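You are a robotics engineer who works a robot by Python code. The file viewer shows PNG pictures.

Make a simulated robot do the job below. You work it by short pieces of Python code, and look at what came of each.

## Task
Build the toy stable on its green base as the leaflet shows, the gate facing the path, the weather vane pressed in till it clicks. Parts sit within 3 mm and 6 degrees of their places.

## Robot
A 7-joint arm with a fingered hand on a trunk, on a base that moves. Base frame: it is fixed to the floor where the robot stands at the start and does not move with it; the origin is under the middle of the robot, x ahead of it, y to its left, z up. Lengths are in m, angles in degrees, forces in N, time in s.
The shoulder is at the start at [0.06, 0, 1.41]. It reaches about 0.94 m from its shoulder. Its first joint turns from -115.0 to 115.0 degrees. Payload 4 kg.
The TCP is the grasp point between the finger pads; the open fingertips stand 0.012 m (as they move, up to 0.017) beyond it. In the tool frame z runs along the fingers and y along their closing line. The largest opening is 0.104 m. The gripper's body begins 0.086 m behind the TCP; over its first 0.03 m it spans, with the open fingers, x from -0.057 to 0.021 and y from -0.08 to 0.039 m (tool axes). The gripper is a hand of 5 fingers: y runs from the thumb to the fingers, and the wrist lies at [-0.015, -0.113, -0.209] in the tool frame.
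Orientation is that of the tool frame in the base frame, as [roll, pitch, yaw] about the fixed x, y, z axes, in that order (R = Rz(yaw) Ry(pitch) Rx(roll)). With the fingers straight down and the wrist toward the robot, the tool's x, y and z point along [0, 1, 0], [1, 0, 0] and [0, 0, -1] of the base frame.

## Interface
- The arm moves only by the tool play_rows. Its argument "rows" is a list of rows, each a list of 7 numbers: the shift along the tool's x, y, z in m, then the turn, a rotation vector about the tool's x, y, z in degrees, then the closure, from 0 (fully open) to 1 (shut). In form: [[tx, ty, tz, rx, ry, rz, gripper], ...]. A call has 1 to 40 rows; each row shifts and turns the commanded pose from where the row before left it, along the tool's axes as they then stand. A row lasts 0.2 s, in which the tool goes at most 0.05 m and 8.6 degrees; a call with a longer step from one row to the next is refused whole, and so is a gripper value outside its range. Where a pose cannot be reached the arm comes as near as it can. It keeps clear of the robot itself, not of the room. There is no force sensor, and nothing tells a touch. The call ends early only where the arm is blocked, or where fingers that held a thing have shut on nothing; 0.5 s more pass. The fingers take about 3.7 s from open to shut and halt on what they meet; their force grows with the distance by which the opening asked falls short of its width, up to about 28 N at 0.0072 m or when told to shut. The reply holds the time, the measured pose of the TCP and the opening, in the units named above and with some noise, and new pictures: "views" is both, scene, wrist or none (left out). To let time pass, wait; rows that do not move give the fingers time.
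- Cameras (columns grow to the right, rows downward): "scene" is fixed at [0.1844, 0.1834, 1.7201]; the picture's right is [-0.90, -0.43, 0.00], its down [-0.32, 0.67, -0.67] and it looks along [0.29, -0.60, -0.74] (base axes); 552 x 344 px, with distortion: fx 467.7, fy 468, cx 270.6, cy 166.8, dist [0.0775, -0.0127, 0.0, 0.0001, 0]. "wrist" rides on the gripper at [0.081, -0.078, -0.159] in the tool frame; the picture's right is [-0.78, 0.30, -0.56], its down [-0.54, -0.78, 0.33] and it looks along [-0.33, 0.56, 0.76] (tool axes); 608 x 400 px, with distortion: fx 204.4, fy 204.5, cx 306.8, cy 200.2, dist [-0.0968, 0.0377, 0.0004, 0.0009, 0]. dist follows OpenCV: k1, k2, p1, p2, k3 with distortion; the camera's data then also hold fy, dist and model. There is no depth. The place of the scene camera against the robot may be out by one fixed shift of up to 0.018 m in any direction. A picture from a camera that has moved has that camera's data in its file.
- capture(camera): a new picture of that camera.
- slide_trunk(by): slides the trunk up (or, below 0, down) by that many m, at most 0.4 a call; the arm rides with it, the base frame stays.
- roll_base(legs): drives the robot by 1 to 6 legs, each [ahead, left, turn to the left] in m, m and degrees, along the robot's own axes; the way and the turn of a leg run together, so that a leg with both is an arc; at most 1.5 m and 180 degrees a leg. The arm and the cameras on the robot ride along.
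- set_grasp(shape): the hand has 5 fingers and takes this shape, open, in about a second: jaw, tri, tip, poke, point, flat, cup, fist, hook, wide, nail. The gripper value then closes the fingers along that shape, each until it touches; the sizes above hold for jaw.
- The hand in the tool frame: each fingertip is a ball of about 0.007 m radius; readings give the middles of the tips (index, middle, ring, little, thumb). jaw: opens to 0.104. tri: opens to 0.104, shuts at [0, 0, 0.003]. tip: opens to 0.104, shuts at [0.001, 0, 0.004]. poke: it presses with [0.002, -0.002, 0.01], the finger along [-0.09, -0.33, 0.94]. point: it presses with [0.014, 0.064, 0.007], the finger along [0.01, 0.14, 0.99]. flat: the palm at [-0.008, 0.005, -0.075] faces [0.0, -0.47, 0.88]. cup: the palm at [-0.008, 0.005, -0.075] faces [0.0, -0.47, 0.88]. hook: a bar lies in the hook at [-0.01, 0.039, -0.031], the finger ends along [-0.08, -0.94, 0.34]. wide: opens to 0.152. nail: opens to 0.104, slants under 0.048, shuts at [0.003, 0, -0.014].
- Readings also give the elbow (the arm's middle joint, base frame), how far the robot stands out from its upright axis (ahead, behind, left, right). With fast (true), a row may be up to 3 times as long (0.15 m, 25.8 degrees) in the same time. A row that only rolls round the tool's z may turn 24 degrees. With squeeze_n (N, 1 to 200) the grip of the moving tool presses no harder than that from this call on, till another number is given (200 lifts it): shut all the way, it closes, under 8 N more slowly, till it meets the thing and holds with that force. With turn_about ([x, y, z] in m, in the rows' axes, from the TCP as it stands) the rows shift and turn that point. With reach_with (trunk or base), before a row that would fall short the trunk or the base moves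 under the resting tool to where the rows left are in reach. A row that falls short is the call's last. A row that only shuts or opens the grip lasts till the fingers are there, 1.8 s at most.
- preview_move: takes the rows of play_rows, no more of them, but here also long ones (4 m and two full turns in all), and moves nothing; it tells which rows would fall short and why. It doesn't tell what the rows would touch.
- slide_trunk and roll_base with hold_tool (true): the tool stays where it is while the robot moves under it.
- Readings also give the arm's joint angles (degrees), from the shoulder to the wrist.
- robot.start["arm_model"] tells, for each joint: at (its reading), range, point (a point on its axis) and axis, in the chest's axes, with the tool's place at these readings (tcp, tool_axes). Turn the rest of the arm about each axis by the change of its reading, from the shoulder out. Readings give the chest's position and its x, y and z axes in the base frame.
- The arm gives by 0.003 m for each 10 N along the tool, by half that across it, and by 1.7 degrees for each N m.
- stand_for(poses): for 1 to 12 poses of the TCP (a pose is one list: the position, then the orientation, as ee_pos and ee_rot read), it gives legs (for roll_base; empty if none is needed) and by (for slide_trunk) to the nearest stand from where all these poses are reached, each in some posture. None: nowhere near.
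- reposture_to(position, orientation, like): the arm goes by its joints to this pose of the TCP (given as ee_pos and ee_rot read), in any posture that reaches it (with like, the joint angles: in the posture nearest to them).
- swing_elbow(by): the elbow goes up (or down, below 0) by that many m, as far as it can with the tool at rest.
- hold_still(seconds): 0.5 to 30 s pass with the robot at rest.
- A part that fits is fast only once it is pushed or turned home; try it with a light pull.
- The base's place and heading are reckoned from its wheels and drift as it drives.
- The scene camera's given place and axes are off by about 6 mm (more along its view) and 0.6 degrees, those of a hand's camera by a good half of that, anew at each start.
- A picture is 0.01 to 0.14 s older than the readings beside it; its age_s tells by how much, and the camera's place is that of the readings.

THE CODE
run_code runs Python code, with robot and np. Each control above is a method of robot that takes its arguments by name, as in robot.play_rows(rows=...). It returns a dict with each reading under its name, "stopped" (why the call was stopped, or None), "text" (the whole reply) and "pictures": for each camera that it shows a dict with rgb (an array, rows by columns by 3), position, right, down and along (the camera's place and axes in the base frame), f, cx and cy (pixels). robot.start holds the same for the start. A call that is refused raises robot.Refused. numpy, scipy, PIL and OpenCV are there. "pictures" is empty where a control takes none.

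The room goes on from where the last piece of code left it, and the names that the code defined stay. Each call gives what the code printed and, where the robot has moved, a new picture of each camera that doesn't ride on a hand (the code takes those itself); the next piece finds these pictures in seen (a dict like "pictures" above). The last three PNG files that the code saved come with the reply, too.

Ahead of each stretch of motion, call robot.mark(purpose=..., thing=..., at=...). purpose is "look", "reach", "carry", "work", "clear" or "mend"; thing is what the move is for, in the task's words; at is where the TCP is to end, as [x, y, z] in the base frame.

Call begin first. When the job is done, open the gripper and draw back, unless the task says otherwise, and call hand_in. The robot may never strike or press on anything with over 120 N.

Request:
begin()

```text
The code runs in /workdir/runs/start0.
time: 0.0
ee_pos: [0.0149, -0.4128, 1.0156]
ee_rot: [-179.9, -0.1, 90.0]
width: 0.1036
shape: jaw
fingertips: [[0.0057, 0.058, 0.0025], [-0.0102, 0.0595, 0.0035], [-0.0281, 0.059, 0.0007], [-0.0431, 0.057, -0.0182], [-0.0006, -0.0595, 0.0018]]
joint angles: [80.8, 79.1, -42.5, 89.8, -93.2, -79.6, 14.6]
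elbow: [0.1145, -0.3406, 1.4778]
trunk travel left (down, up): [-0.99, 0.0]
robot x, y, heading: [-0.0001, 0.0029, -0.0]
stands out: [0.279, 0.276, 0.276, 0.475]
chest position: [0.0145, -0.0028, 1.4112]
chest axes: [[0.9999, 0.0, -0.0105], [0.0, 1.0, 0.0013], [0.0105, -0.0013, 0.9999]]
at 0 s; pictures: scene
```

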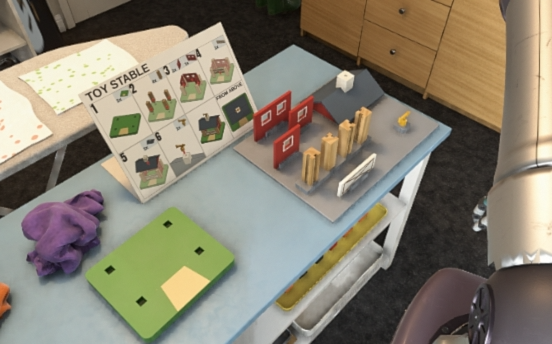

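```python
import cv2, json
from PIL import Image
s=robot.start
print({k:(v if k not in('pictures',) else None) for k,v in s.items()})
for c,p in s['pictures'].items():
    print(c,{k:v for k,v in p.items() if k!='rgb'},p['rgb'].shape)
a=robot.capture(camera='scene'); w=robot.capture(camera='wrist')
print(a['text']); print(w['text'])
P0=a['pictures']['scene']; W0=w['pictures']['wrist']
print({k:v for k,v in W0.items() if k!='rgb'})
def sv(img,name,box=None,k=3):
    if isinstance(img,dict): img=img['rgb']
    if box: img=img[box[1]:box[3],box[0]:box[2]]
    Image.fromarray(cv2.resize(np.asarray(img).astype(np.uint8),None,fx=k,fy=k,interpolation=cv2.INTER_CUBIC)).save(name)
sv(P0,'s.png');sv(W0,'w.png',k=2); sv(P0,'l.png',(70,10,270,210),6)
```

```text
{'stopped': None, 'text': 'time: 0.0\nee_pos: [0.0149, -0.4128, 1.0156]\nee_rot: [-179.9, -0.1, 90.0]\nwidth: 0.1036\nshape: jaw\nfingertips: [[0.0057, 0.058, 0.0025], [-0.0102, 0.0595, 0.0035], [-0.0281, 0.059, 0.0007], [-0.0431, 0.057, -0.0182], [-0.0006, -0.0595, 0.0018]]\njoint angles: [80.8, 79.1, -42.5, 89.8, -93.2, -79.6, 14.6]\nelbow: [0.1145, -0.3406, 1.4778]\ntrunk travel left (down, up): [-0.99, 0.0]\nrobot x, y, heading: [-0.0001, 0.0029, -0.0]\nstands out: [0.279, 0.276, 0.276, 0.475]\nchest position: [0.0145, -0.0028, 1.4112]\nchest axes: [[0.9999, 0.0, -0.0105], [0.0, 1.0, 0.0013], [0.0105, -0.0013, 0.9999]]', 'time': 0.0, 'ee_pos': [0.0149, -0.4128, 1.0156], 'ee_rot': [-179.9, -0.1, 90.0], 'width': 0.1036, 'shape': 'jaw', 'fingertips': [[0.0057, 0.058, 0.0025], [-0.0102, 0.0595, 0.0035], [-0.0281, 0.059, 0.0007], [-0.0431, 0.057, -0.0182], [-0.0006, -0.0595, 0.0018]], 'joint angles': [80.8, 79.1, -42.5, 89.8, -93.2, -79.6, 14.6], 'elbow': [0.1145, -0.3406, 1.4778], 'trunk travel left (down, up)': [-0.99, 0.0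], 'robot x, y, heading': [-0.0001, 0.0029, -0.0], 'stands out': [0.279, 0.276, 0.276, 0.475], 'chest position': [0.0145, -0.0028, 1.4112], 'chest axes': [[0.9999, 0.0, -0.0105], [0.0, 1.0, 0.0013], [0.0105, -0.0013, 0.9999]], 'pictures': None, 'arm_model': {'at': [80.84, 79.08, -42.52, 89.79, -93.24, -79.59, 14.64], 'range': [[-112.0, 112.0], [-18.0, 155.0], [-147.0, 147.0], [2.0, 152.0], [-164.0, 164.0], [-115.0, 115.0], [-172.0, 172.0]], 'point': [[0.0463, 0.0017, -0.1008], [0.0452, 0.0019, -0.0008], [0.0614, -0.0999, 0.0194], [0.0993, -0.3373, 0.0665], [0.0279, -0.3653, -0.0152], [-0.1236, -0.4248, -0.1888], [-0.0804, -0.4249, -0.2438]], 'axis': [[0.0105, -0.0013, -0.9999], [0.9872, 0.1592, 0.0101], [0.1543, -0.9691, 0.1924], [0.7549, -0.01, -0.6557], [-0.6368, -0.2499, -0.7294], [-0.199, 0.9672, -0.1576], [0.6176, -0.0011, -0.7865]], 'slides': [False, False, False, False, False, False, False], 'tcp': [-0.006, -0.4101, -0.3957], 'tool_axes': [[-0.0003, 1.0, -0.0016], [0.9998, 0.0003, 0.0199], [0.0199, -0.0016, -0.9998]]}}
scene {'position': array([0.1844, 0.1834, 1.7201]), 'right': array([-0.9041, -0.4273,  0.    ]), 'down': array([-0.3176,  0.672 , -0.669 ]), 'along': array([ 0.2859, -0.6048, -0.7433]), 'f': 467.7, 'cx': 270.6, 'cy': 166.8, 'fy': 468.0, 'dist': array([ 0.0775, -0.0127,  0.    ,  0.0001,  0.    ]), 'model': 'radial', 'age_s': 0.045} (344, 552, 3)
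wrist {'position': array([-0.0638, -0.332 ,  1.1748]), 'right': array([ 0.2979, -0.7767,  0.5549]), 'down': array([-0.777 , -0.535 , -0.3318]), 'along': array([ 0.5546, -0.3323, -0.7629]), 'f': 204.4, 'cx': 306.8, 'cy': 200.2, 'fy': 204.5, 'dist': array([-0.0968,  0.0377,  0.0004,  0.0009,  0.    ]), 'model': 'radial', 'age_s': 0.034} (400, 608, 3)
taken
taken
{'position': array([-0.0638, -0.332 ,  1.1748]), 'right': array([ 0.2979, -0.7767,  0.5549]), 'down': array([-0.777 , -0.535 , -0.3318]), 'along': array([ 0.5546, -0.3323, -0.7629]), 'f': 204.4, 'cx': 306.8, 'cy': 200.2, 'fy': 204.5, 'dist': array([-0.0968,  0.0377,  0.0004,  0.0009,  0.    ]), 'model': 'radial', 'age_s': 0.034}
at 0 s; pictures: s.png, w.png, l.png
```

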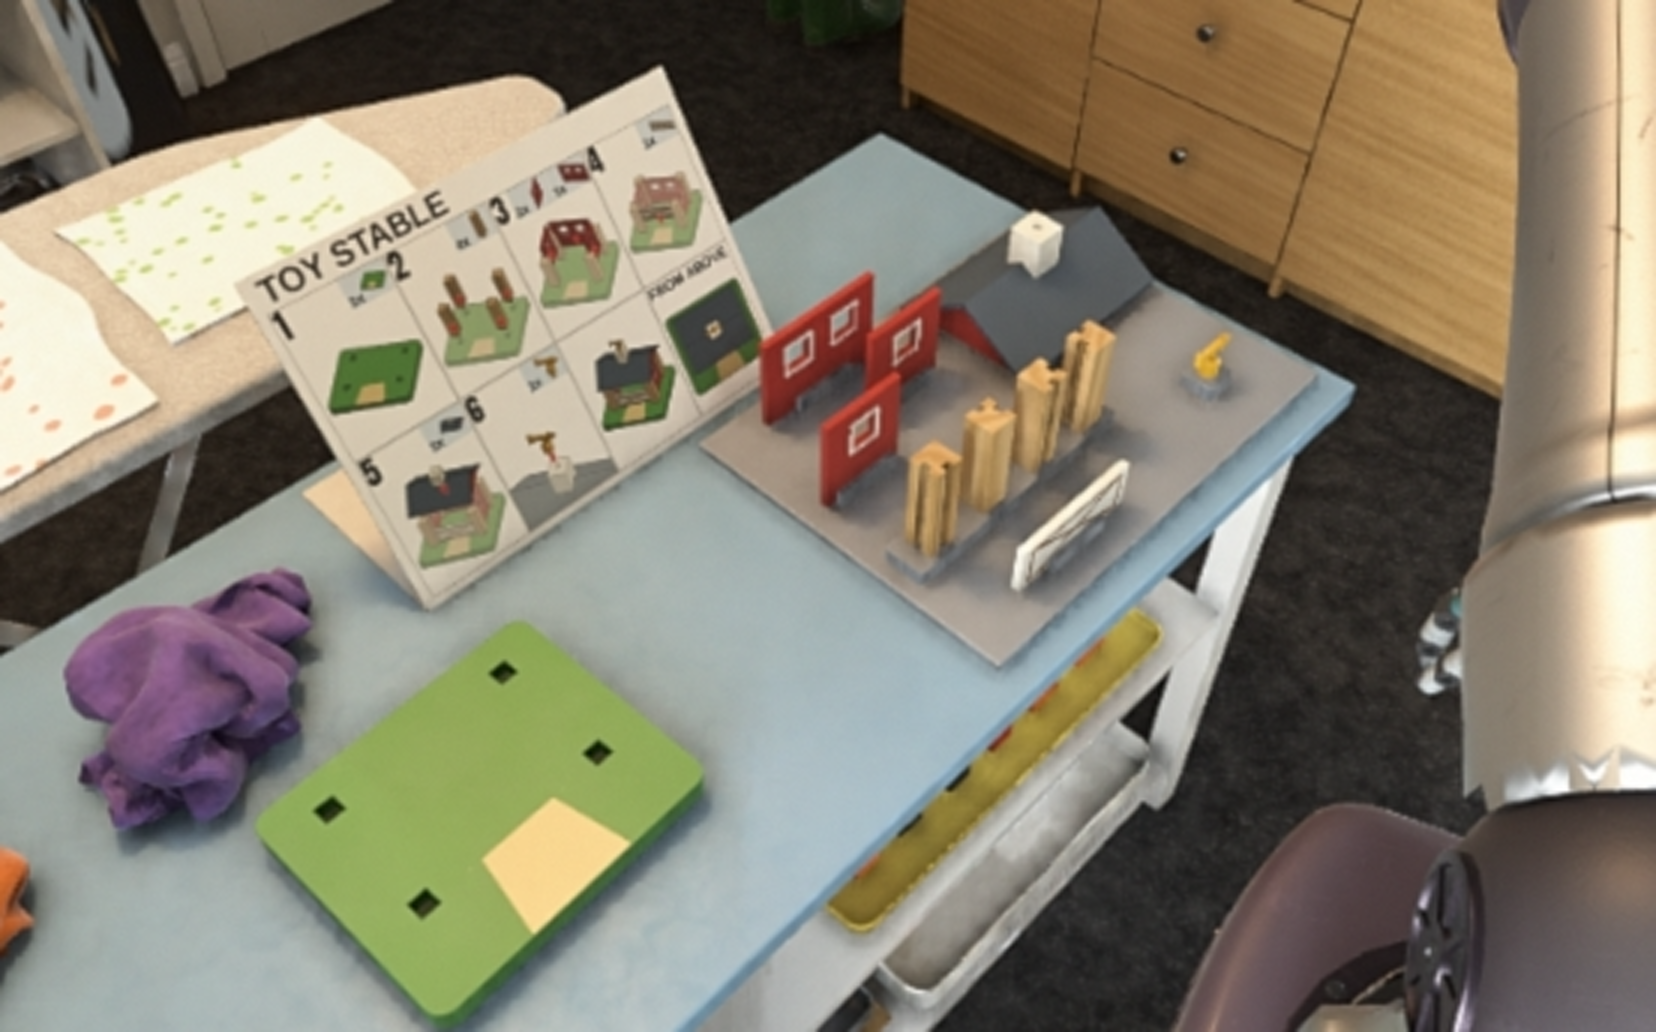

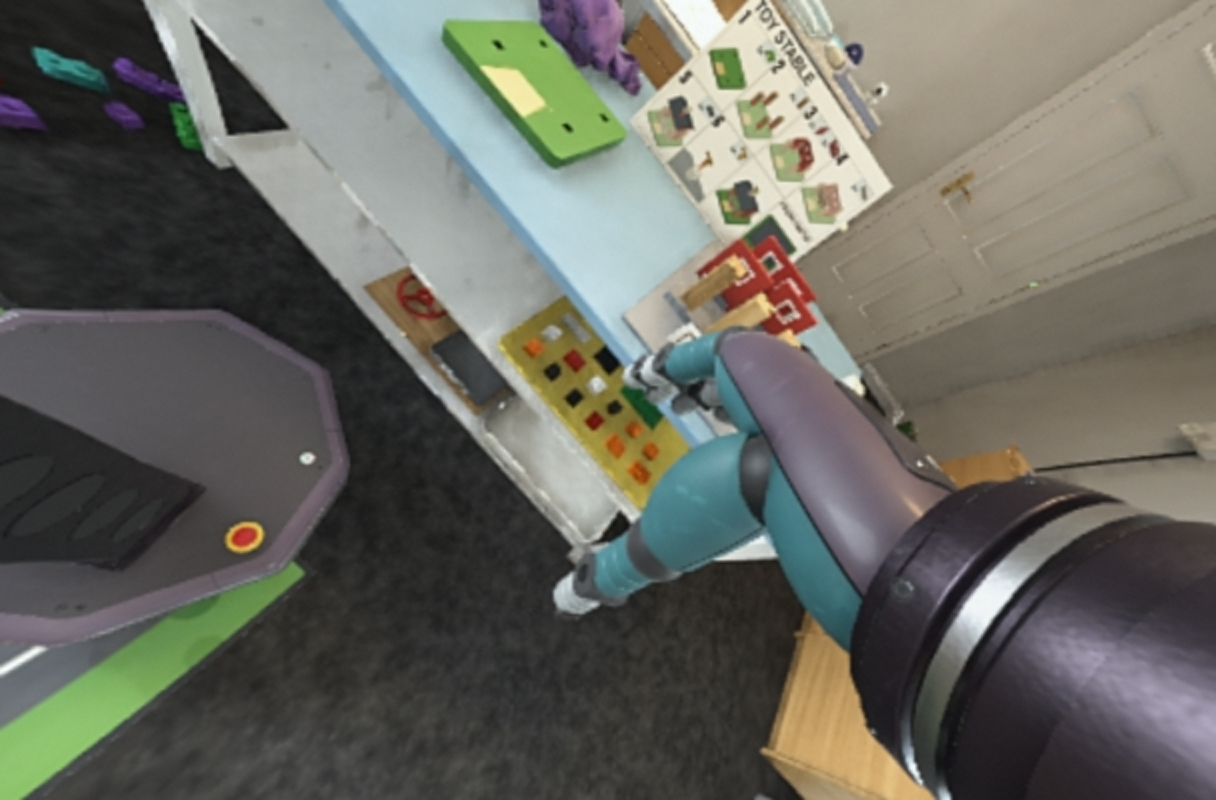

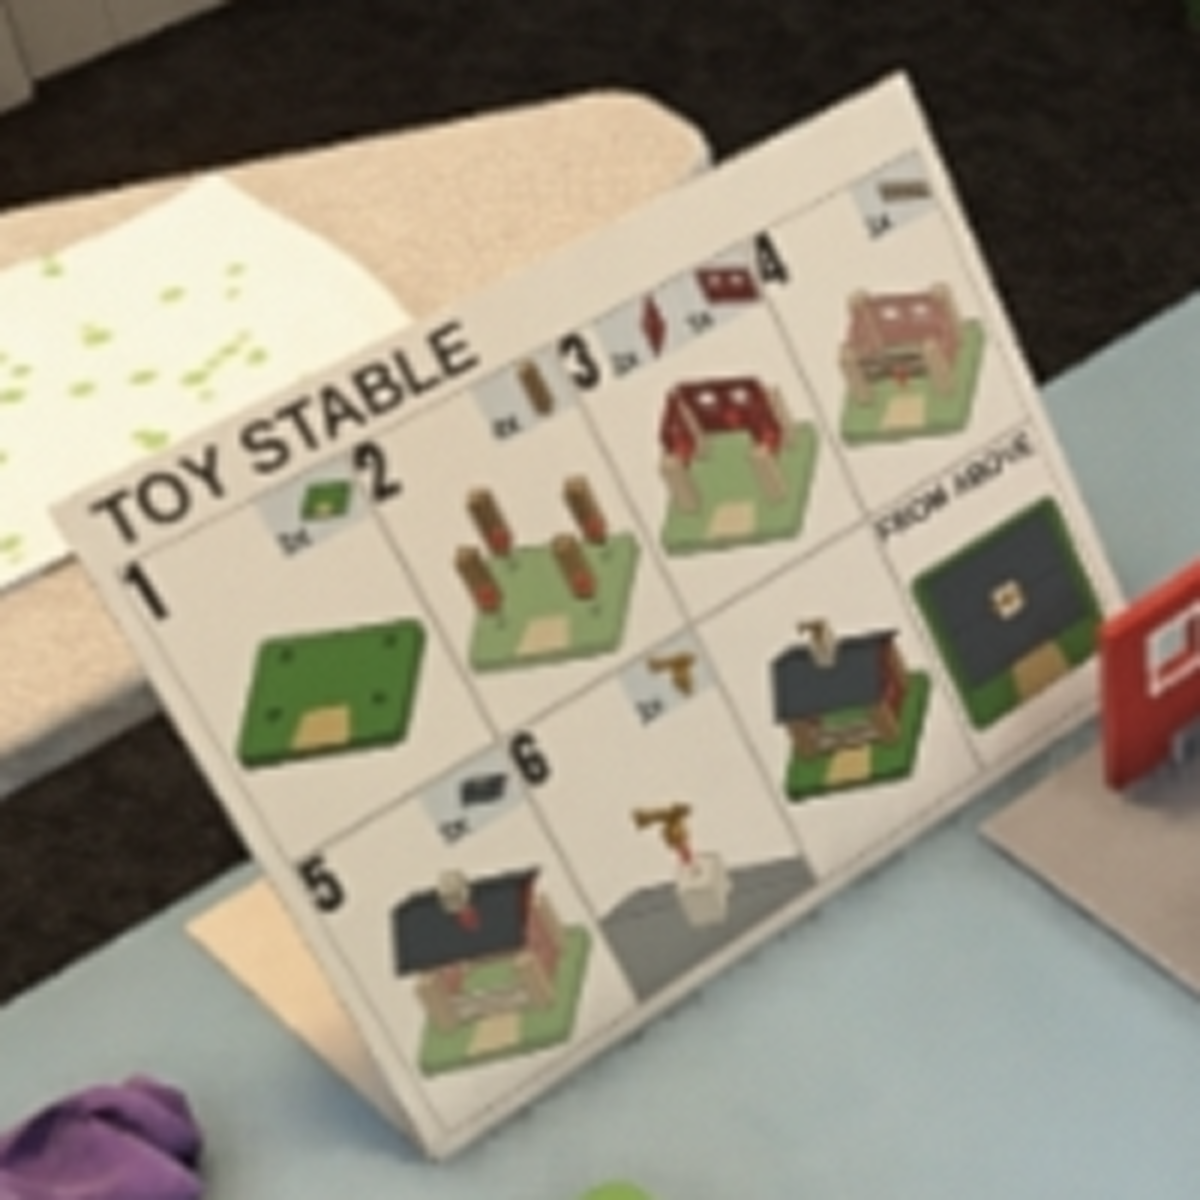

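```python
def cap(cam,n=8):
    L=[robot.capture(camera=cam)['pictures'][cam] for i in range(n)]
    p=dict(L[-1]); p['rgb']=np.mean([l['rgb'].astype(float) for l in L],0)
    for k in('position','right','down','along'): p[k]=np.mean([l[k] for l in L],0)
    return p
def sv(img,name,box=None,k=3,g=1.0):
    if isinstance(img,dict): img=img['rgb']
    if box: img=img[box[1]:box[3],box[0]:box[2]]
    im=cv2.resize(np.asarray(img).astype(np.float32),None,fx=k,fy=k,interpolation=cv2.INTER_LANCZOS4).clip(0,255)
    im=255*(im/255)**g
    Image.fromarray(im.astype(np.uint8)).save(name)
P0=cap('scene',16); W0=cap('wrist',8)
sv(P0,'a.png',(225,55,455,230),7); sv(P0,'b.png',(75,195,245,344),8); sv(W0,'c.png',(210,0,450,200),6)
print(robot.hold_still.__doc__)
```

```text
None
at 0 s; pictures: a.png, b.png, c.png
```

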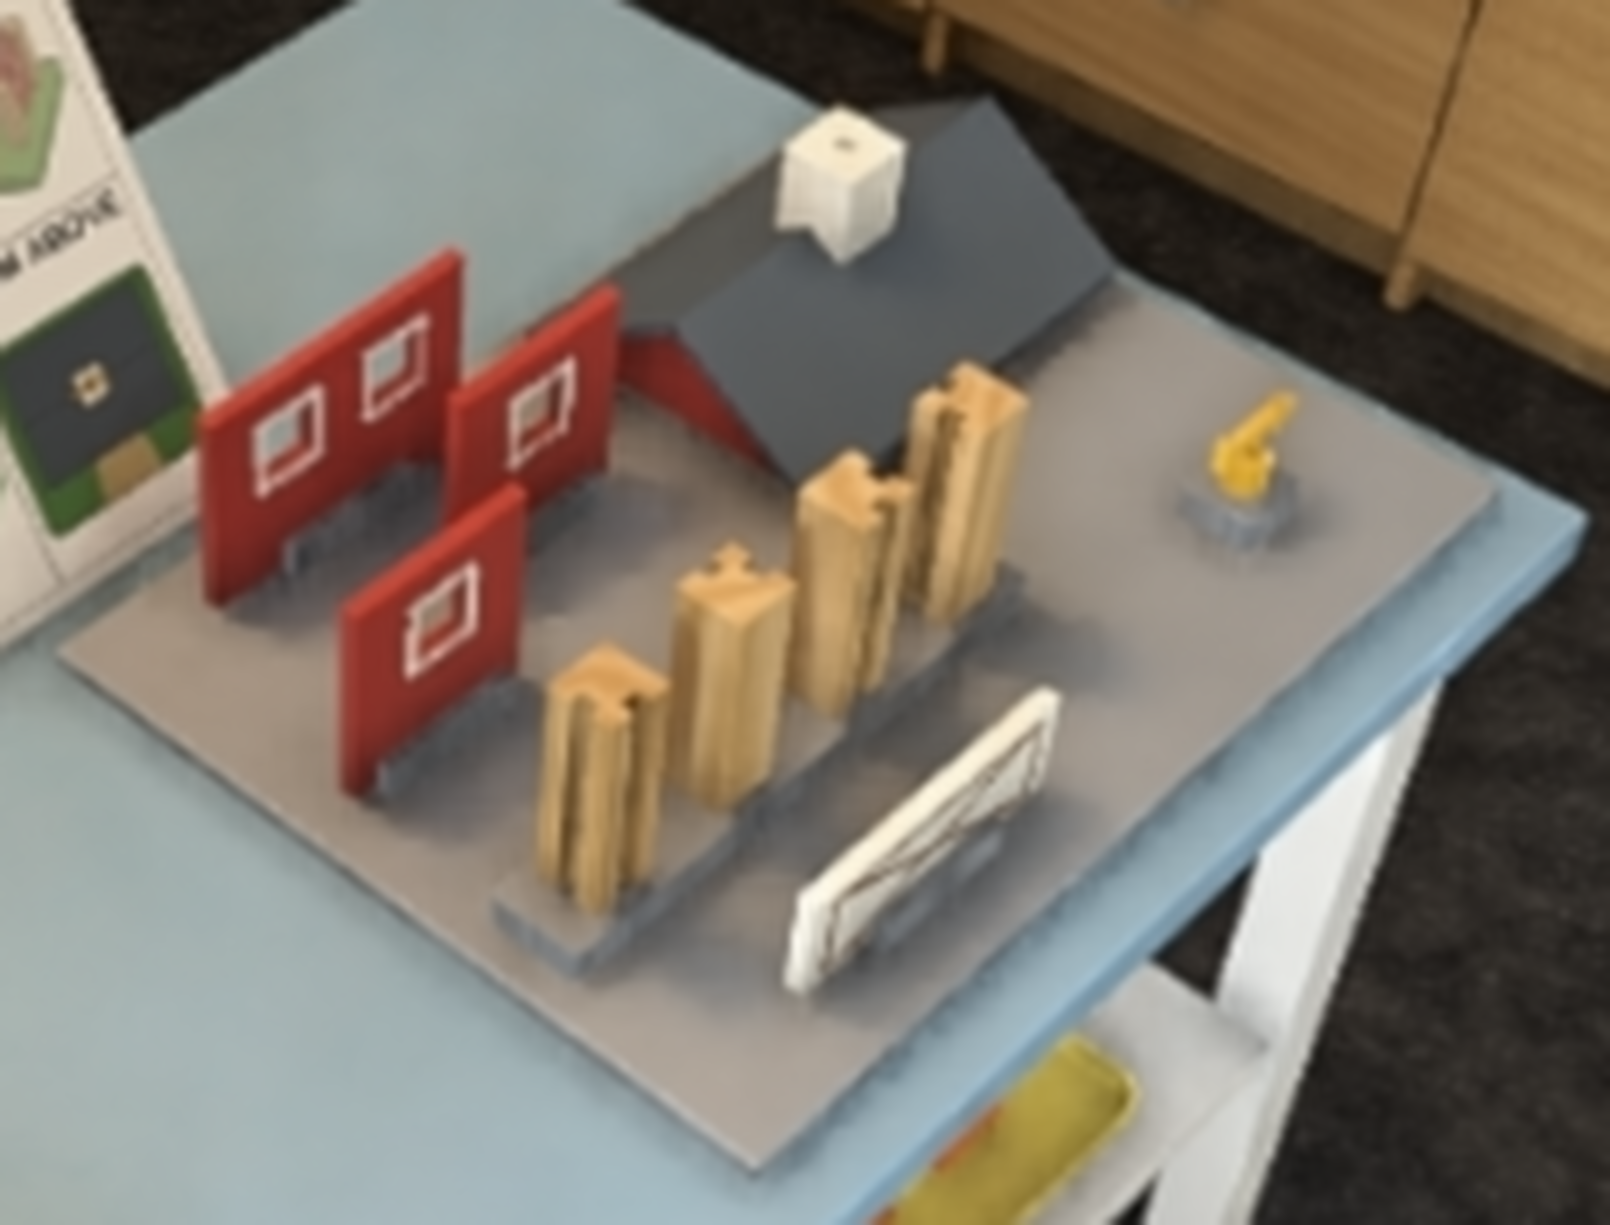

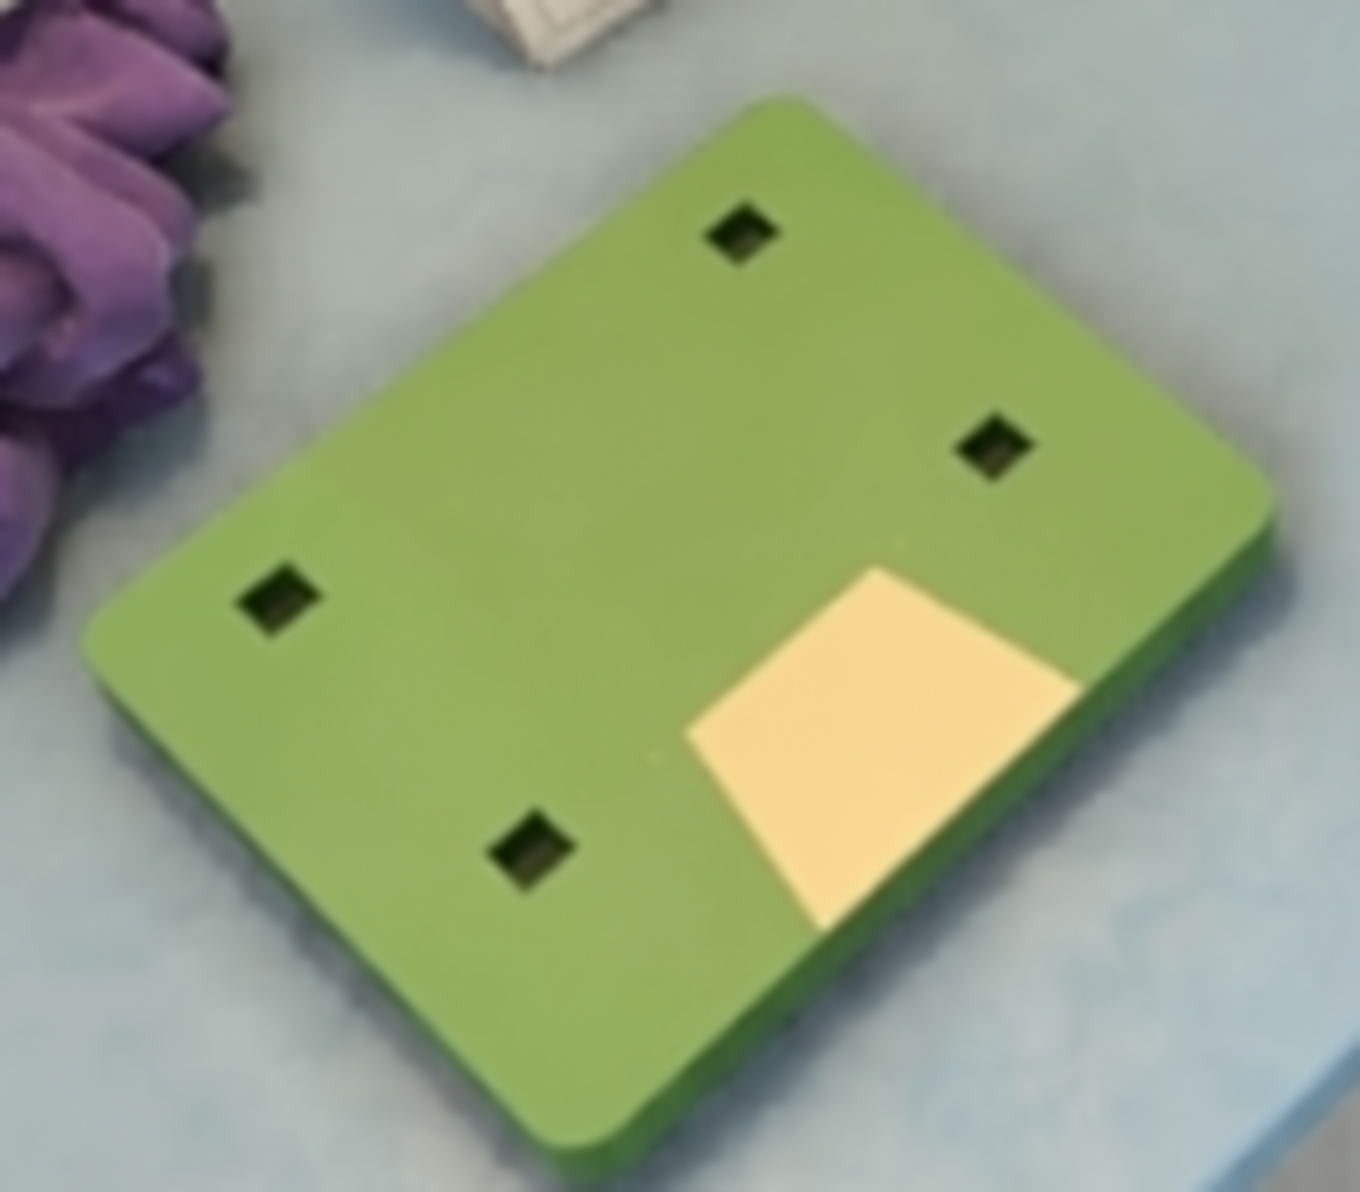

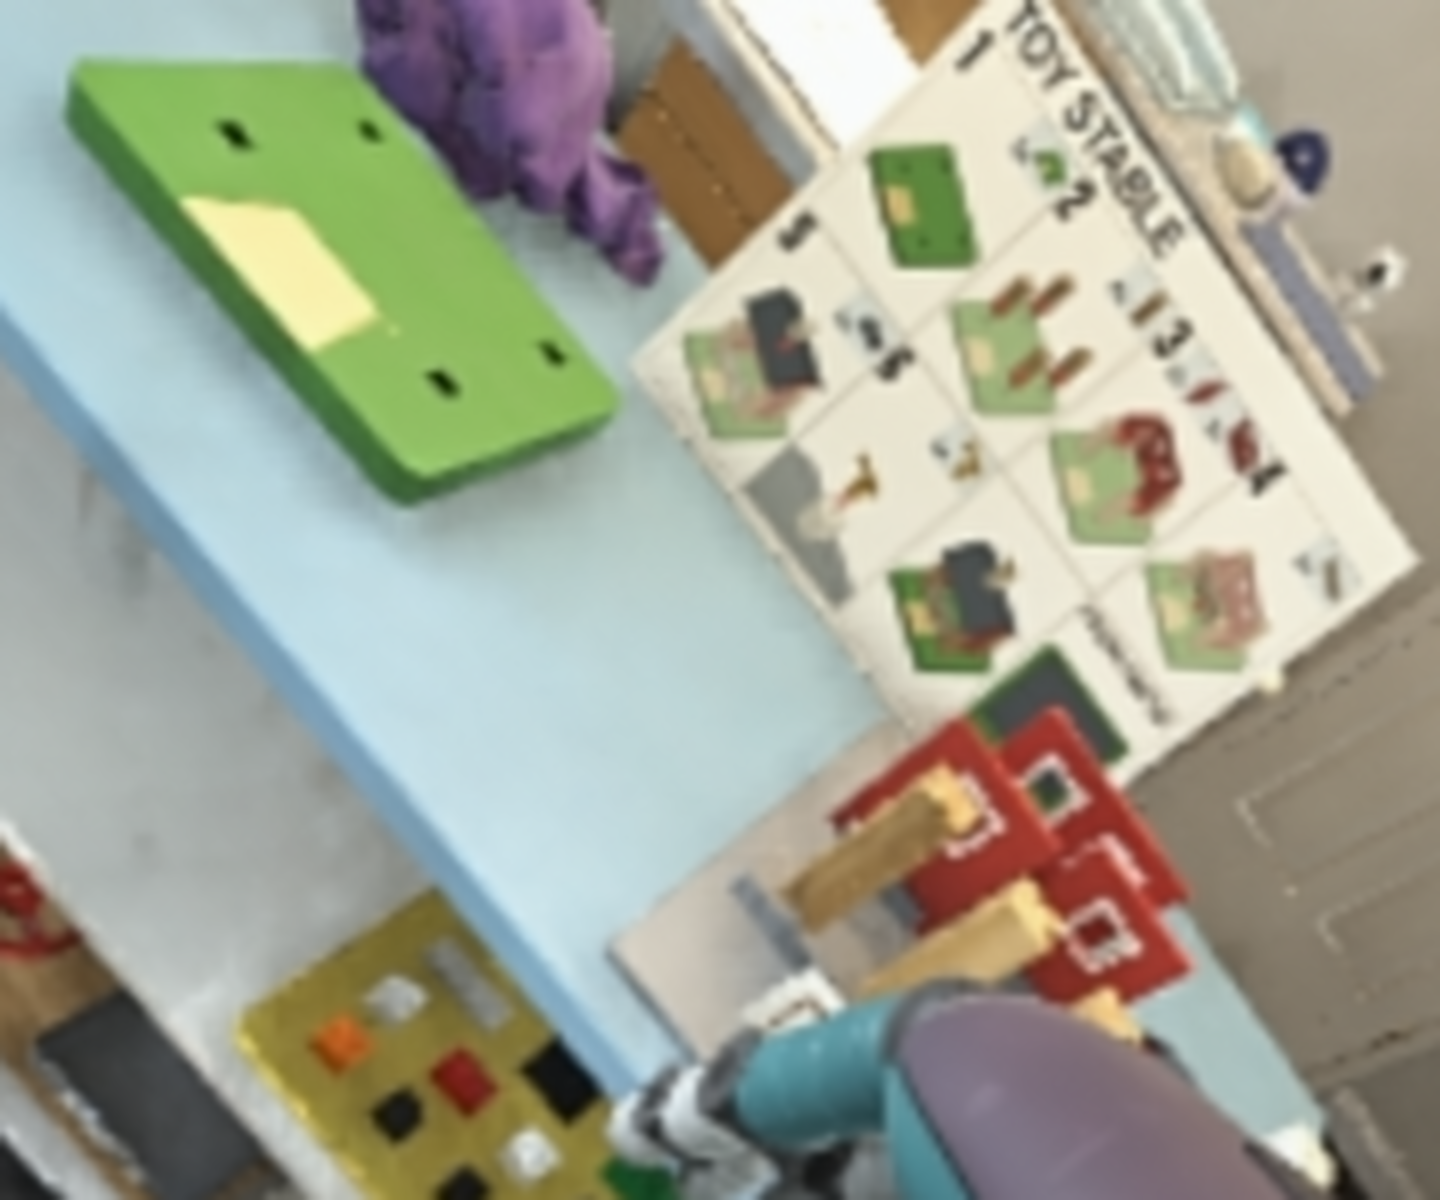

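```python
from scipy.spatial.transform import Rotation as Rot, Slerp
from scipy.optimize import least_squares
np.set_printoptions(precision=4,suppress=True,linewidth=160)
def KK(p): return np.array([[p['f'],0,p['cx']],[0,p['fy'],p['cy']],[0,0,1.]])
def RR(p):
    M=np.array([p['right'],p['down'],p['along']]).T
    U,_,Vt=np.linalg.svd(M); return U@Vt
def ray(p,uv):
    n=cv2.undistortPointsIter(np.array([[uv]],float),KK(p),np.array(p['dist']),None,None,(3,100,1e-9))[0,0]
    d=RR(p)@np.array([n[0],n[1],1]); return np.array(p['position']),d/np.linalg.norm(d)
def proj(p,X):
    X=np.atleast_2d(X).astype(float); c=(X-p['position'])@RR(p)
    x=c[:,0]/c[:,2]; y=c[:,1]/c[:,2]; k1,k2,p1,p2,k3=p['dist']; r2=x*x+y*y
    rad=1+k1*r2+k2*r2**2+k3*r2**3
    xd=x*rad+2*p1*x*y+p2*(r2+2*x*x); yd=y*rad+p1*(r2+2*y*y)+2*p2*x*y
    return np.stack([p['f']*xd+p['cx'],p['fy']*yd+p['cy']],1)
def onz(p,uv,z):
    o,d=ray(p,uv); return o+d*(z-o[2])/d[2]
def tri(obs):
    A=np.zeros((3,3));b=np.zeros(3)
    for p,uv in obs:
        o,d=ray(p,uv); M=np.eye(3)-np.outer(d,d); A+=M; b+=M@o
    X=np.linalg.solve(A,b); return X,[np.round(proj(p,X)[0]-uv,1) for p,uv in obs]
def px(box,k,u,v): return np.array([box[0]+(u+.5)/k-.5,box[1]+(v+.5)/k-.5])
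A_=lambda u,v:px((225,55),7,u,v); B_=lambda u,v:px((75,195),8,u,v); C_=lambda u,v:px((210,0),6,u,v)
pairs={'hFL':(B_(531,849),C_(235,134)),'hBL':(B_(278,599),C_(371,131)),'hBR':(B_(741,233),C_(553,353)),'hFR':(B_(994,446),C_(444,383)),
'pathFL':(B_(823,932),C_(181,198)),'pathFR':(B_(1082,688),C_(313,351)),'pathBL':(B_(686,733),C_(293,208)),'pathBR':(B_(876,567),C_(381,318)),
'trayFL':(A_(756,1165),C_(610,945)),'post1top':(A_(607,685),C_(950,797)),'post2top':(A_(735,582),C_(1030,910)),'leafTR':(px((70,10),6,903,70),C_(1420,560))}
for k,(a,b) in pairs.items(): print(k,*tri([(P0,a),(W0,b)]))
```

```text
hFL [ 0.6133 -0.1042  0.8187] [array([0. , 0.1]), array([ 0.1, -0. ])]
hBL [ 0.7177 -0.1351  0.8179] [array([-0.,  0.]), array([ 0., -0.])]
hBR [ 0.6708 -0.2837  0.82  ] [array([-0. ,  0.8]), array([ 0.5, -0. ])]
hFR [ 0.5675 -0.254   0.82  ] [array([0. , 0.6]), array([ 0.4, -0. ])]
pathFL [ 0.5339 -0.117   0.8199] [array([-0. , -0.4]), array([-0.3,  0. ])]
pathFR [ 0.5091 -0.2024  0.82  ] [array([-0. , -0.4]), array([-0.3,  0. ])]
pathBL [ 0.5956 -0.147   0.82  ] [array([0. , 0.1]), array([ 0.1, -0. ])]
pathBR [ 0.5784 -0.2103  0.817 ] [array([0. , 0.1]), array([ 0.1, -0. ])]
trayFL [ 0.3272 -0.4608  0.8103] [array([-0. ,  1.1]), array([ 1., -0.])]
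post1top [ 0.4235 -0.5439  0.9195] [array([-0.6,  2. ]), array([1.9, 0.1])]
post2top [ 0.4016 -0.6041  0.9204] [array([-1. ,  2.9]), array([2.8, 0.3])]
leafTR [ 0.7773 -0.7545  1.0542] [array([-1.2,  2.6]), array([2.3, 0.1])]
at 0 s; pictures: none, as the robot has not moved
```

```python
def show(name,uvs,z,p=P0,F=A_):
    X=np.array([onz(p,F(*uv),z) for uv in uvs]); print(name,np.round(X[:,:2],4).tolist(),'c',X.mean(0)[:2],'d',np.round([np.linalg.norm(X[i]-X[i-1]) for i in range(1,len(X))],4),'ang',np.round([np.degrees(np.arctan2(*(X[i]-X[i-1])[[1,0]])) for i in range(1,len(X))],1))
show('tray',[(58,653),(756,1165),(1497,490),(1115,268)],0.803)
show('table',[(1590,515),(880,1195)],0.80)
zt=0.912
show('p1',[(549,683),(611,722),(668,684),(607,645)],zt)
show('p2',[(676,584),(740,620),(797,583),(733,541)],zt)
show('p3',[(797,490),(860,528),(916,489),(853,450)],zt)
show('p4',[(912,400),(975,435),(1029,400),(968,363)],zt)
show('p1 base',[(535,872),(597,917),(652,878)],0.815)
show('wallB',[(210,412),(457,250)],0.897)
show('wallS1',[(348,607),(517,487)],0.897)
show('wallS2',[(457,395),(613,287)],0.897)
show('wallS1 b',[(355,797)],0.803)
show('wallB b',[(217,605)],0.803)
show('gate',[(808,897),(1052,692)],0.85)
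show('gateb',[(797,993)],0.803)
show('roof eave',[(790,485),(1117,266)],0.81)
show('ridge',[(675,328),(990,97)],0.855)
show('cup',[(785,148),(845,180),(905,145),(843,108)],0.885)
show('vane',[(1240,510)],0.815)
def rect(p,z,xr,yr,res=0.0005):
    xs=np.arange(xr[1],xr[0],-res); ys=np.arange(yr[1],yr[0],-res)
    X,Y=np.meshgrid(xs,ys,indexing='ij'); uv=proj(p,np.stack([X.ravel(),Y.ravel(),np.full(X.size,z)],1)).astype(np.float32)
    return cv2.remap(p['rgb'].astype(np.float32),uv[:,0].reshape(X.shape),uv[:,1].reshape(X.shape),cv2.INTER_CUBIC)
sv(rect(P0,0.803,(0.1,0.9),(-1.1,0.1),0.001),'a.png',k=1)
L_=lambda u,v:px((70,10),6,u,v)
src=np.float32([L_(50,510),L_(903,70),L_(1180,700),L_(438,1160)]);dst=np.float32([[0,0],[1600,0],[1600,1100],[0,1100]])
sv(cv2.warpPerspective(P0['rgb'].astype(np.float32),cv2.getPerspectiveTransform(src,dst),(1600,1100),flags=cv2.INTER_LANCZOS4),'b.png',k=1)
sv(rect(P0,zt,(0.3,0.5),(-0.8,-0.5),0.0002),'c.png',k=1)
```

```text
tray [[0.6603, -0.5817], [0.3293, -0.4689], [0.1752, -0.9123], [0.3542, -0.985]] c [ 0.3798 -0.737 ] d [0.3496 0.4694 0.1933] ang [ 161.2 -109.2  -22.1]
table [[0.1386, -0.9165], [0.2877, -0.4774]] c [ 0.2132 -0.697 ] d [0.4637] ang [71.2]
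p1 [[0.4453, -0.5499], [0.4194, -0.542], [0.4084, -0.5667], [0.4342, -0.5752]] c [ 0.4268 -0.5584] d [0.0271 0.0271 0.0271] ang [ 163.1 -113.8  -18.1]
p2 [[0.4236, -0.6133], [0.397, -0.6061], [0.3854, -0.6318], [0.4132, -0.6422]] c [ 0.4048 -0.6233] d [0.0275 0.0282 0.0296] ang [ 164.9 -114.4  -20.6]
p3 [[0.4017, -0.6769], [0.3747, -0.6677], [0.3632, -0.6955], [0.3905, -0.7056]] c [ 0.3825 -0.6864] d [0.0285 0.0301 0.0292] ang [ 161.2 -112.4  -20.4]
p4 [[0.3799, -0.7408], [0.353, -0.7322], [0.341, -0.759], [0.3677, -0.7694]] c [ 0.3604 -0.7503] d [0.0283 0.0294 0.0287] ang [ 162.2 -114.2  -21.3]
p1 base [[0.4446, -0.548], [0.4163, -0.5379], [0.4052, -0.5635]] c [ 0.422  -0.5498] d [0.03   0.0278] ang [ 160.4 -113.5]
wallB [[0.62, -0.6393], [0.5745, -0.7667]] c [ 0.5972 -0.703 ] d [0.1353] ang [-109.6]
wallS1 [[0.5292, -0.5675], [0.4993, -0.6506]] c [ 0.5142 -0.6091] d [0.0883] ang [-109.8]
wallS2 [[0.5398, -0.6878], [0.5102, -0.7718]] c [ 0.525  -0.7298] d [0.0891] ang [-109.4]
wallS1 b [[0.5235, -0.5629]] c [ 0.5235 -0.5629] d [] ang []
wallB b [[0.616, -0.6321]] c [ 0.616  -0.6321] d [] ang []
gate [[0.3448, -0.5496], [0.2975, -0.6802]] c [ 0.3212 -0.6149] d [0.1389] ang [-109.9]
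gateb [[0.342, -0.5453]] c [ 0.342  -0.5453] d [] ang []
roof eave [[0.4327, -0.7871], [0.3526, -0.9777]] c [ 0.3926 -0.8824] d [0.2068] ang [-112.8]
ridge [[0.4944, -0.8072], [0.4266, -1.0087]] c [ 0.4605 -0.908 ] d [0.2126] ang [-108.6]
cup [[0.484, -0.8987], [0.4545, -0.889], [0.4399, -0.9214], [0.4714, -0.9345]] c [ 0.4625 -0.9109] d [0.0311 0.0356 0.0342] ang [ 161.8 -114.4  -22.5]
vane [[0.2642, -0.8437]] c [ 0.2642 -0.8437] d [] ang []
at 0 s; pictures: a.png, b.png, c.png
```

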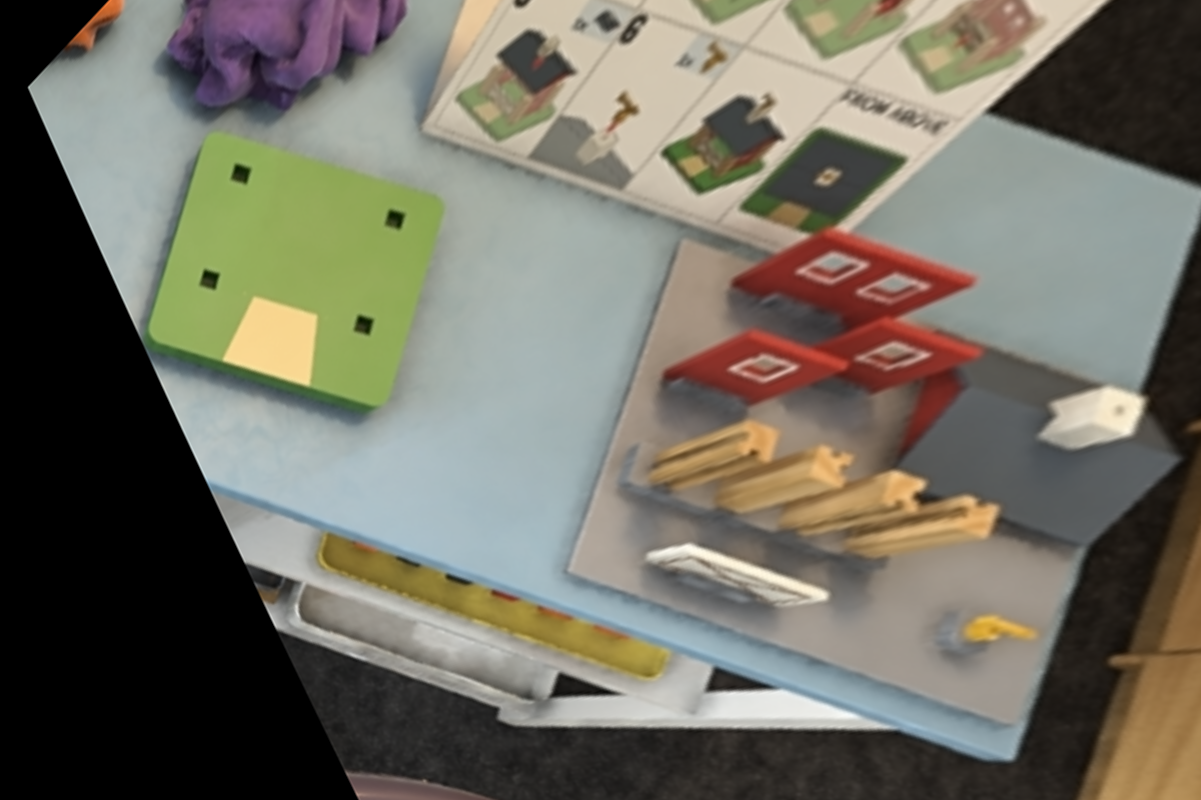

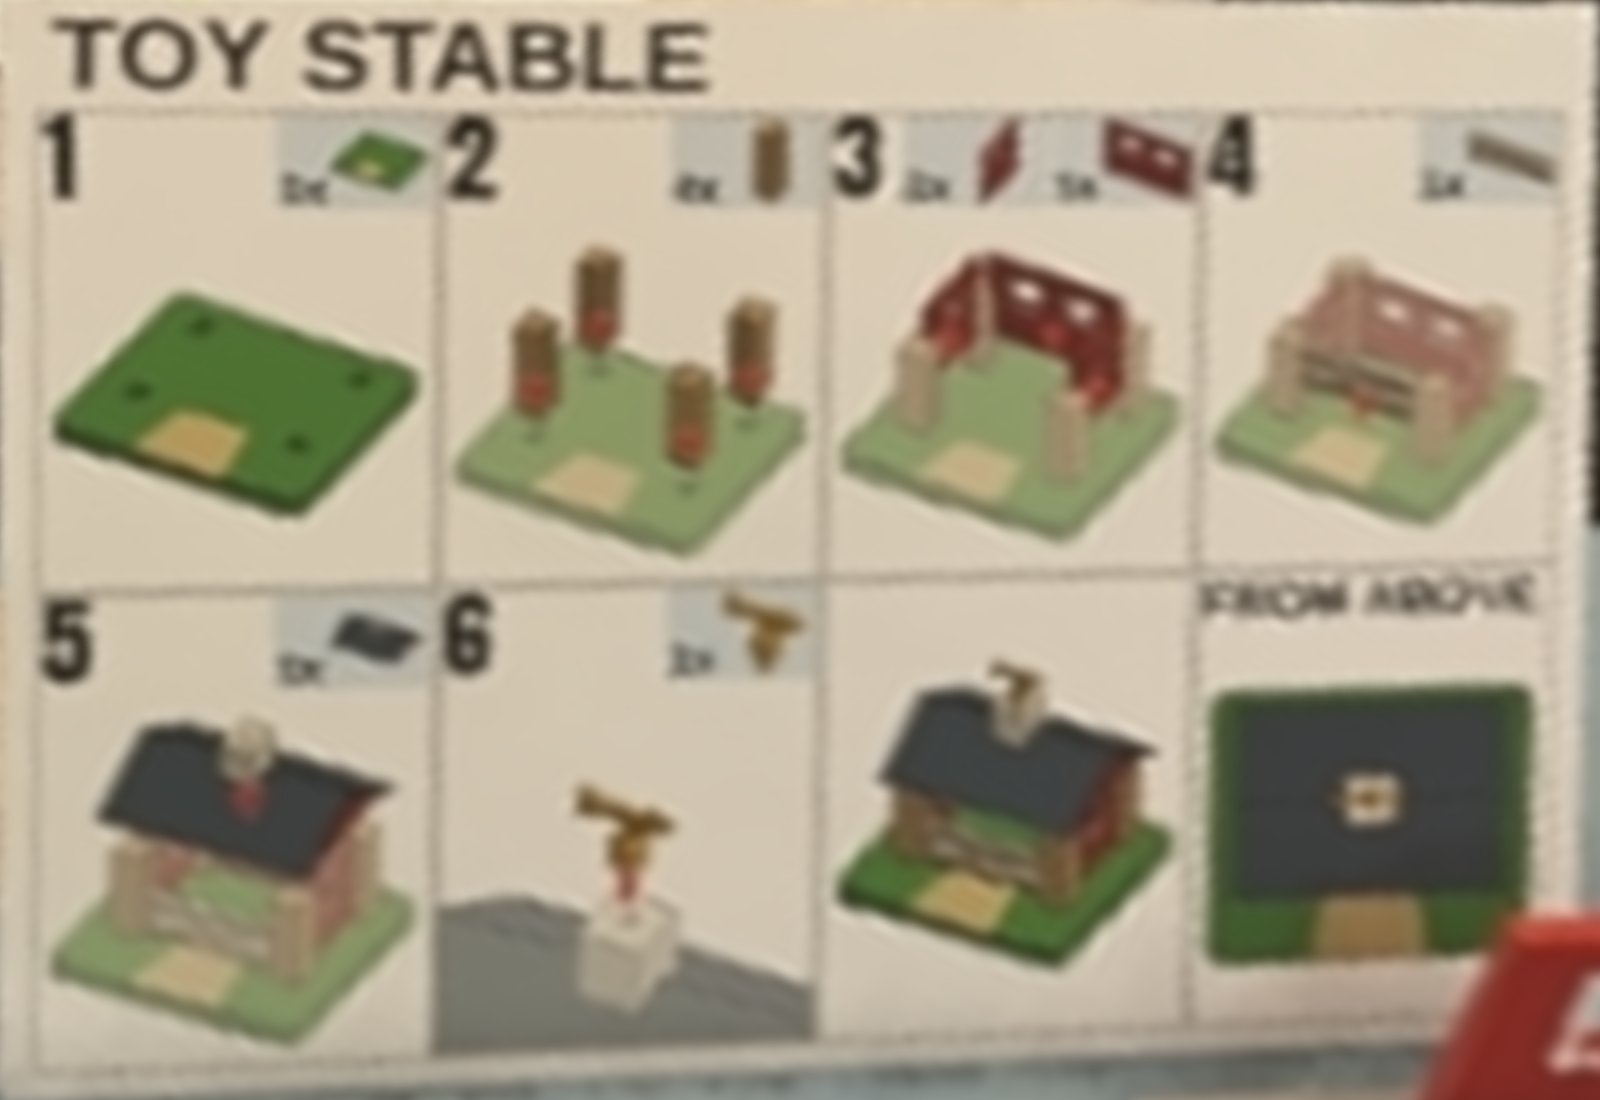

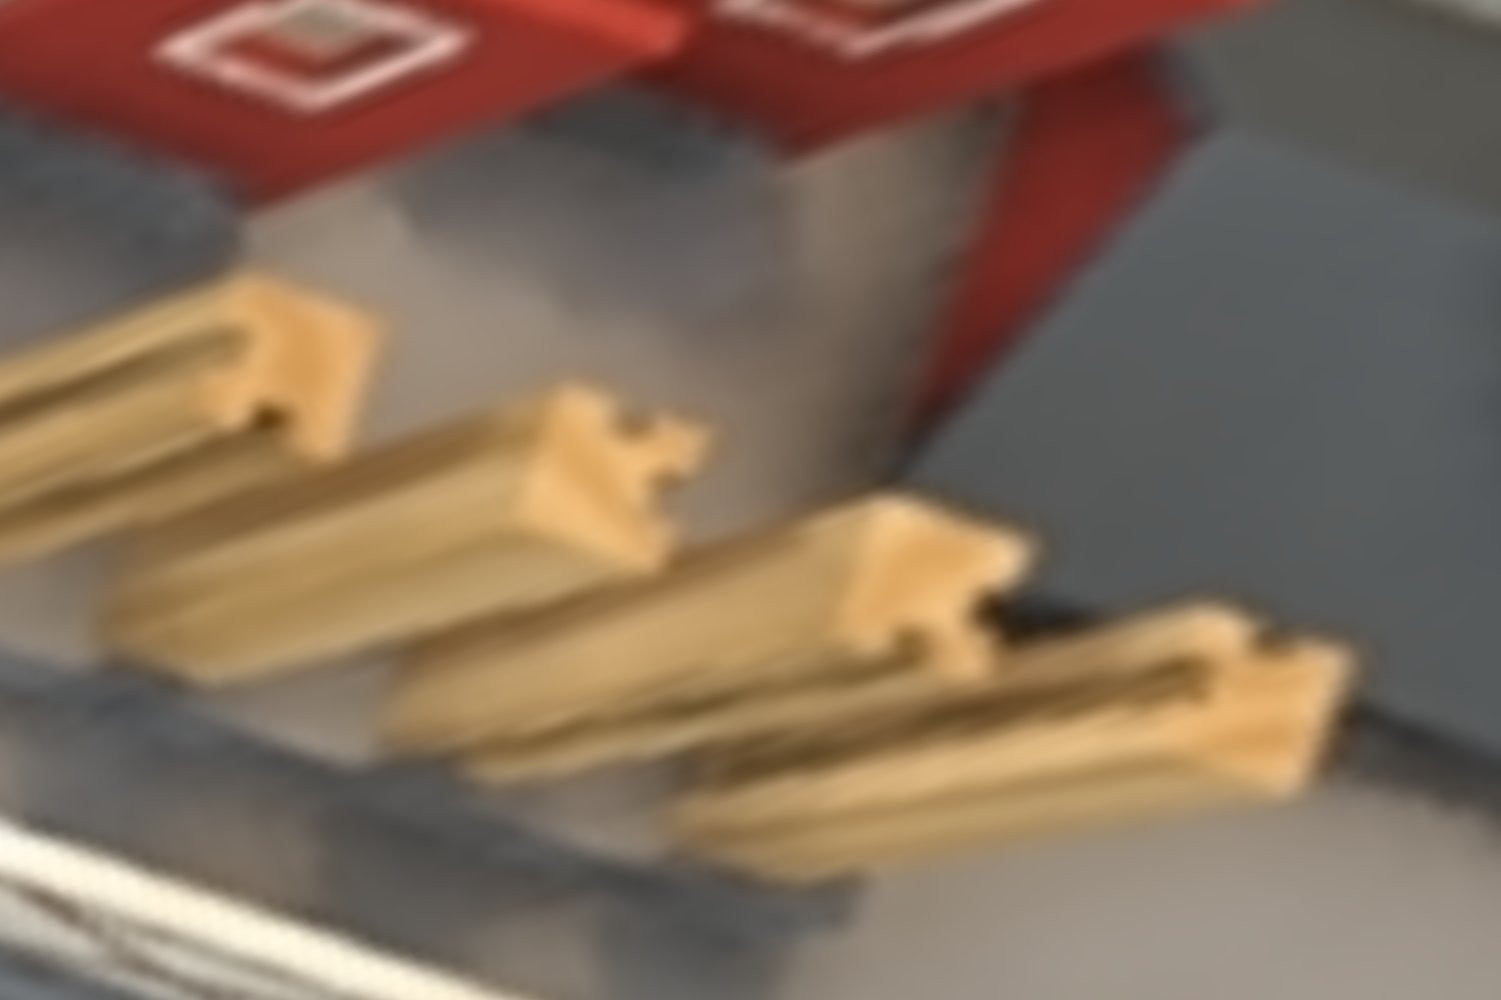

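```python
AM=robot.start['arm_model']; q0=np.array(AM['at']); PT=np.array(AM['point']); AX=np.array(AM['axis']); RG=np.array(AM['range'])
AX=AX/np.linalg.norm(AX,axis=1)[:,None]
def fk(q):
    R=np.eye(3); t=np.zeros(3); pts=[]
    for i in range(7):
        pts.append(R@PT[i]+t)
        Ri=Rot.from_rotvec(AX[i]*np.radians(q[i]-q0[i])).as_matrix()
        t=R@(PT[i]-Ri@PT[i])+t; R=R@Ri
    return R@np.array(AM['tcp'])+t, R@np.array(AM['tool_axes']).T, np.array(pts)
print(fk(np.zeros(7)))
def pose(x,y,z,a): return [x,y,z,180,0,90+a]
T=-19.5;Bq=-16.8
poses=[pose(.425,-.553,.89,T),pose(.358,-.744,.89,T),pose(.593,-.696,.88,T),pose(.46,-.91,.87,T),pose(.264,-.844,.83,T),pose(.718,-.135,.9,Bq),pose(.694,-.21,1.02,Bq),pose(.665,-.12,1.02,Bq+90),pose(.665,-.12,.9,Bq+90),pose(.619,-.269,.9,Bq+90),pose(.32,-.61,.84,T)]
print(robot.stand_for(poses=poses))
print(robot.stand_for(poses=poses[:7]))
for p in poses: print(p,robot.stand_for(poses=[p])['text'])
```

```text
(array([0.0705, 0.0181, 0.9349]), array([[ 0.0001, -0.8049,  0.5934],
       [ 1.    ,  0.0009,  0.0011],
       [-0.0014,  0.5934,  0.8049]]), array([[ 0.0463,  0.0017, -0.1008],
       [ 0.0452,  0.0018, -0.0008],
       [ 0.0441,  0.0019,  0.1042],
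       [ 0.0414,  0.0024,  0.3492],
       [ 0.0403,  0.0025,  0.4612],
       [ 0.0377,  0.0027,  0.6992],
       [ 0.037 ,  0.0028,  0.7691]]))
{'stopped': None, 'text': 'legs: [[0.075, -0.3, 0.0]]\nby: -0.2', 'legs': [[0.075, -0.3, 0.0]], 'by': -0.2, 'pictures': {}}
{'stopped': None, 'text': 'legs: [[0.075, -0.3, 0.0]]\nby: -0.2', 'legs': [[0.075, -0.3, 0.0]], 'by': -0.2, 'pictures': {}}
[0.425, -0.553, 0.89, 180, 0, 70.5] legs: [[0.0, -0.075, 0.0]]
by: -0.1
[0.358, -0.744, 0.89, 180, 0, 70.5] legs: [[0.075, -0.225, 0.0]]
by: -0.1
[0.593, -0.696, 0.88, 180, 0, 70.5] legs: [[0.075, -0.3, 0.0]]
by: -0.1
[0.46, -0.91, 0.87, 180, 0, 70.5] legs: [[0.0, -0.45, 0.0]]
by: -0.2
[0.264, -0.844, 0.83, 180, 0, 70.5] legs: [[0.0, -0.3, 0.0]]
by: -0.2
[0.718, -0.135, 0.9, 180, 0, 73.2] legs: [[0.075, -0.075, 0.0]]
by: 0.0
[0.694, -0.21, 1.02, 180, 0, 73.2] legs: []
by: -0.1
[0.665, -0.12, 1.02, 180, 0, 163.2] legs: [[0.15, 0.0, 0.0]]
by: 0.0
[0.665, -0.12, 0.9, 180, 0, 163.2] legs: [[0.15, -0.075, 0.0]]
by: 0.0
[0.619, -0.269, 0.9, 180, 0, 163.2] legs: [[0.15, -0.075, 0.0]]
by: -0.1
[0.32, -0.61, 0.84, 180, 0, 70.5] legs: [[0.0, -0.075, 0.0]]
by: -0.2
at 0 s; pictures: scene
```

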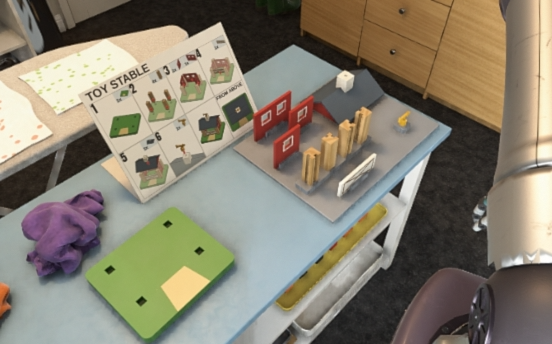

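```python
a=rect(W0,0.0,(-0.8,0.8),(-1.8,0.6),0.002); b=rect(P0,0.0,(-0.8,0.8),(-1.8,0.6),0.002)
for im in (a,b):
    for (x,y) in [(0,0),(0.0,-0.305)]:
        cv2.circle(im,(int((0.6-y)/.002),int((0.8-x)/.002)),140,(255,0,0),2)
sv(a,'a.png',k=1,g=0.7);sv(b,'b.png',k=1,g=0.7)
for z in (0.2,0.25,0.3):
    print(z,[np.round(onz(W0,(u/2,v/2),z)[:2],3).tolist() for u,v in [(20,311),(222,312),(328,368),(350,470),(295,560),(70,640)]])
print('mat',onz(W0,(151,286),0),onz(W0,(0,399),0))
print('leg',tri([(P0,(1158/3,805/3)),(W0,(580/2,555/2))]), onz(P0,(1158/3,805/3),0))
print('dresser',onz(P0,(1277/3,293/3),0),onz(P0,(1077/3,193/3),0))
```

```text
0.2 [[0.119, 0.278], [0.27, 0.124], [0.279, -0.093], [0.113, -0.255], [-0.073, -0.268], [-0.246, -0.1]]
0.25 [[0.11, 0.247], [0.253, 0.1], [0.262, -0.106], [0.104, -0.259], [-0.072, -0.272], [-0.237, -0.112]]
0.3 [[0.1, 0.215], [0.236, 0.077], [0.244, -0.118], [0.095, -0.263], [-0.072, -0.275], [-0.227, -0.123]]
mat [-0.0909 -0.2819  0.    ] [-0.4401 -0.1499  0.    ]
leg (array([ 0.1839, -0.8373,  0.1425]), [array([-0.4, -4.1]), array([-2.8,  0.3])]) [ 0.1772 -0.9115  0.    ]
dresser [ 0.2791 -2.0643 -0.    ] [ 0.7173 -2.2088  0.    ]
at 0 s; pictures: a.png, b.png
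```

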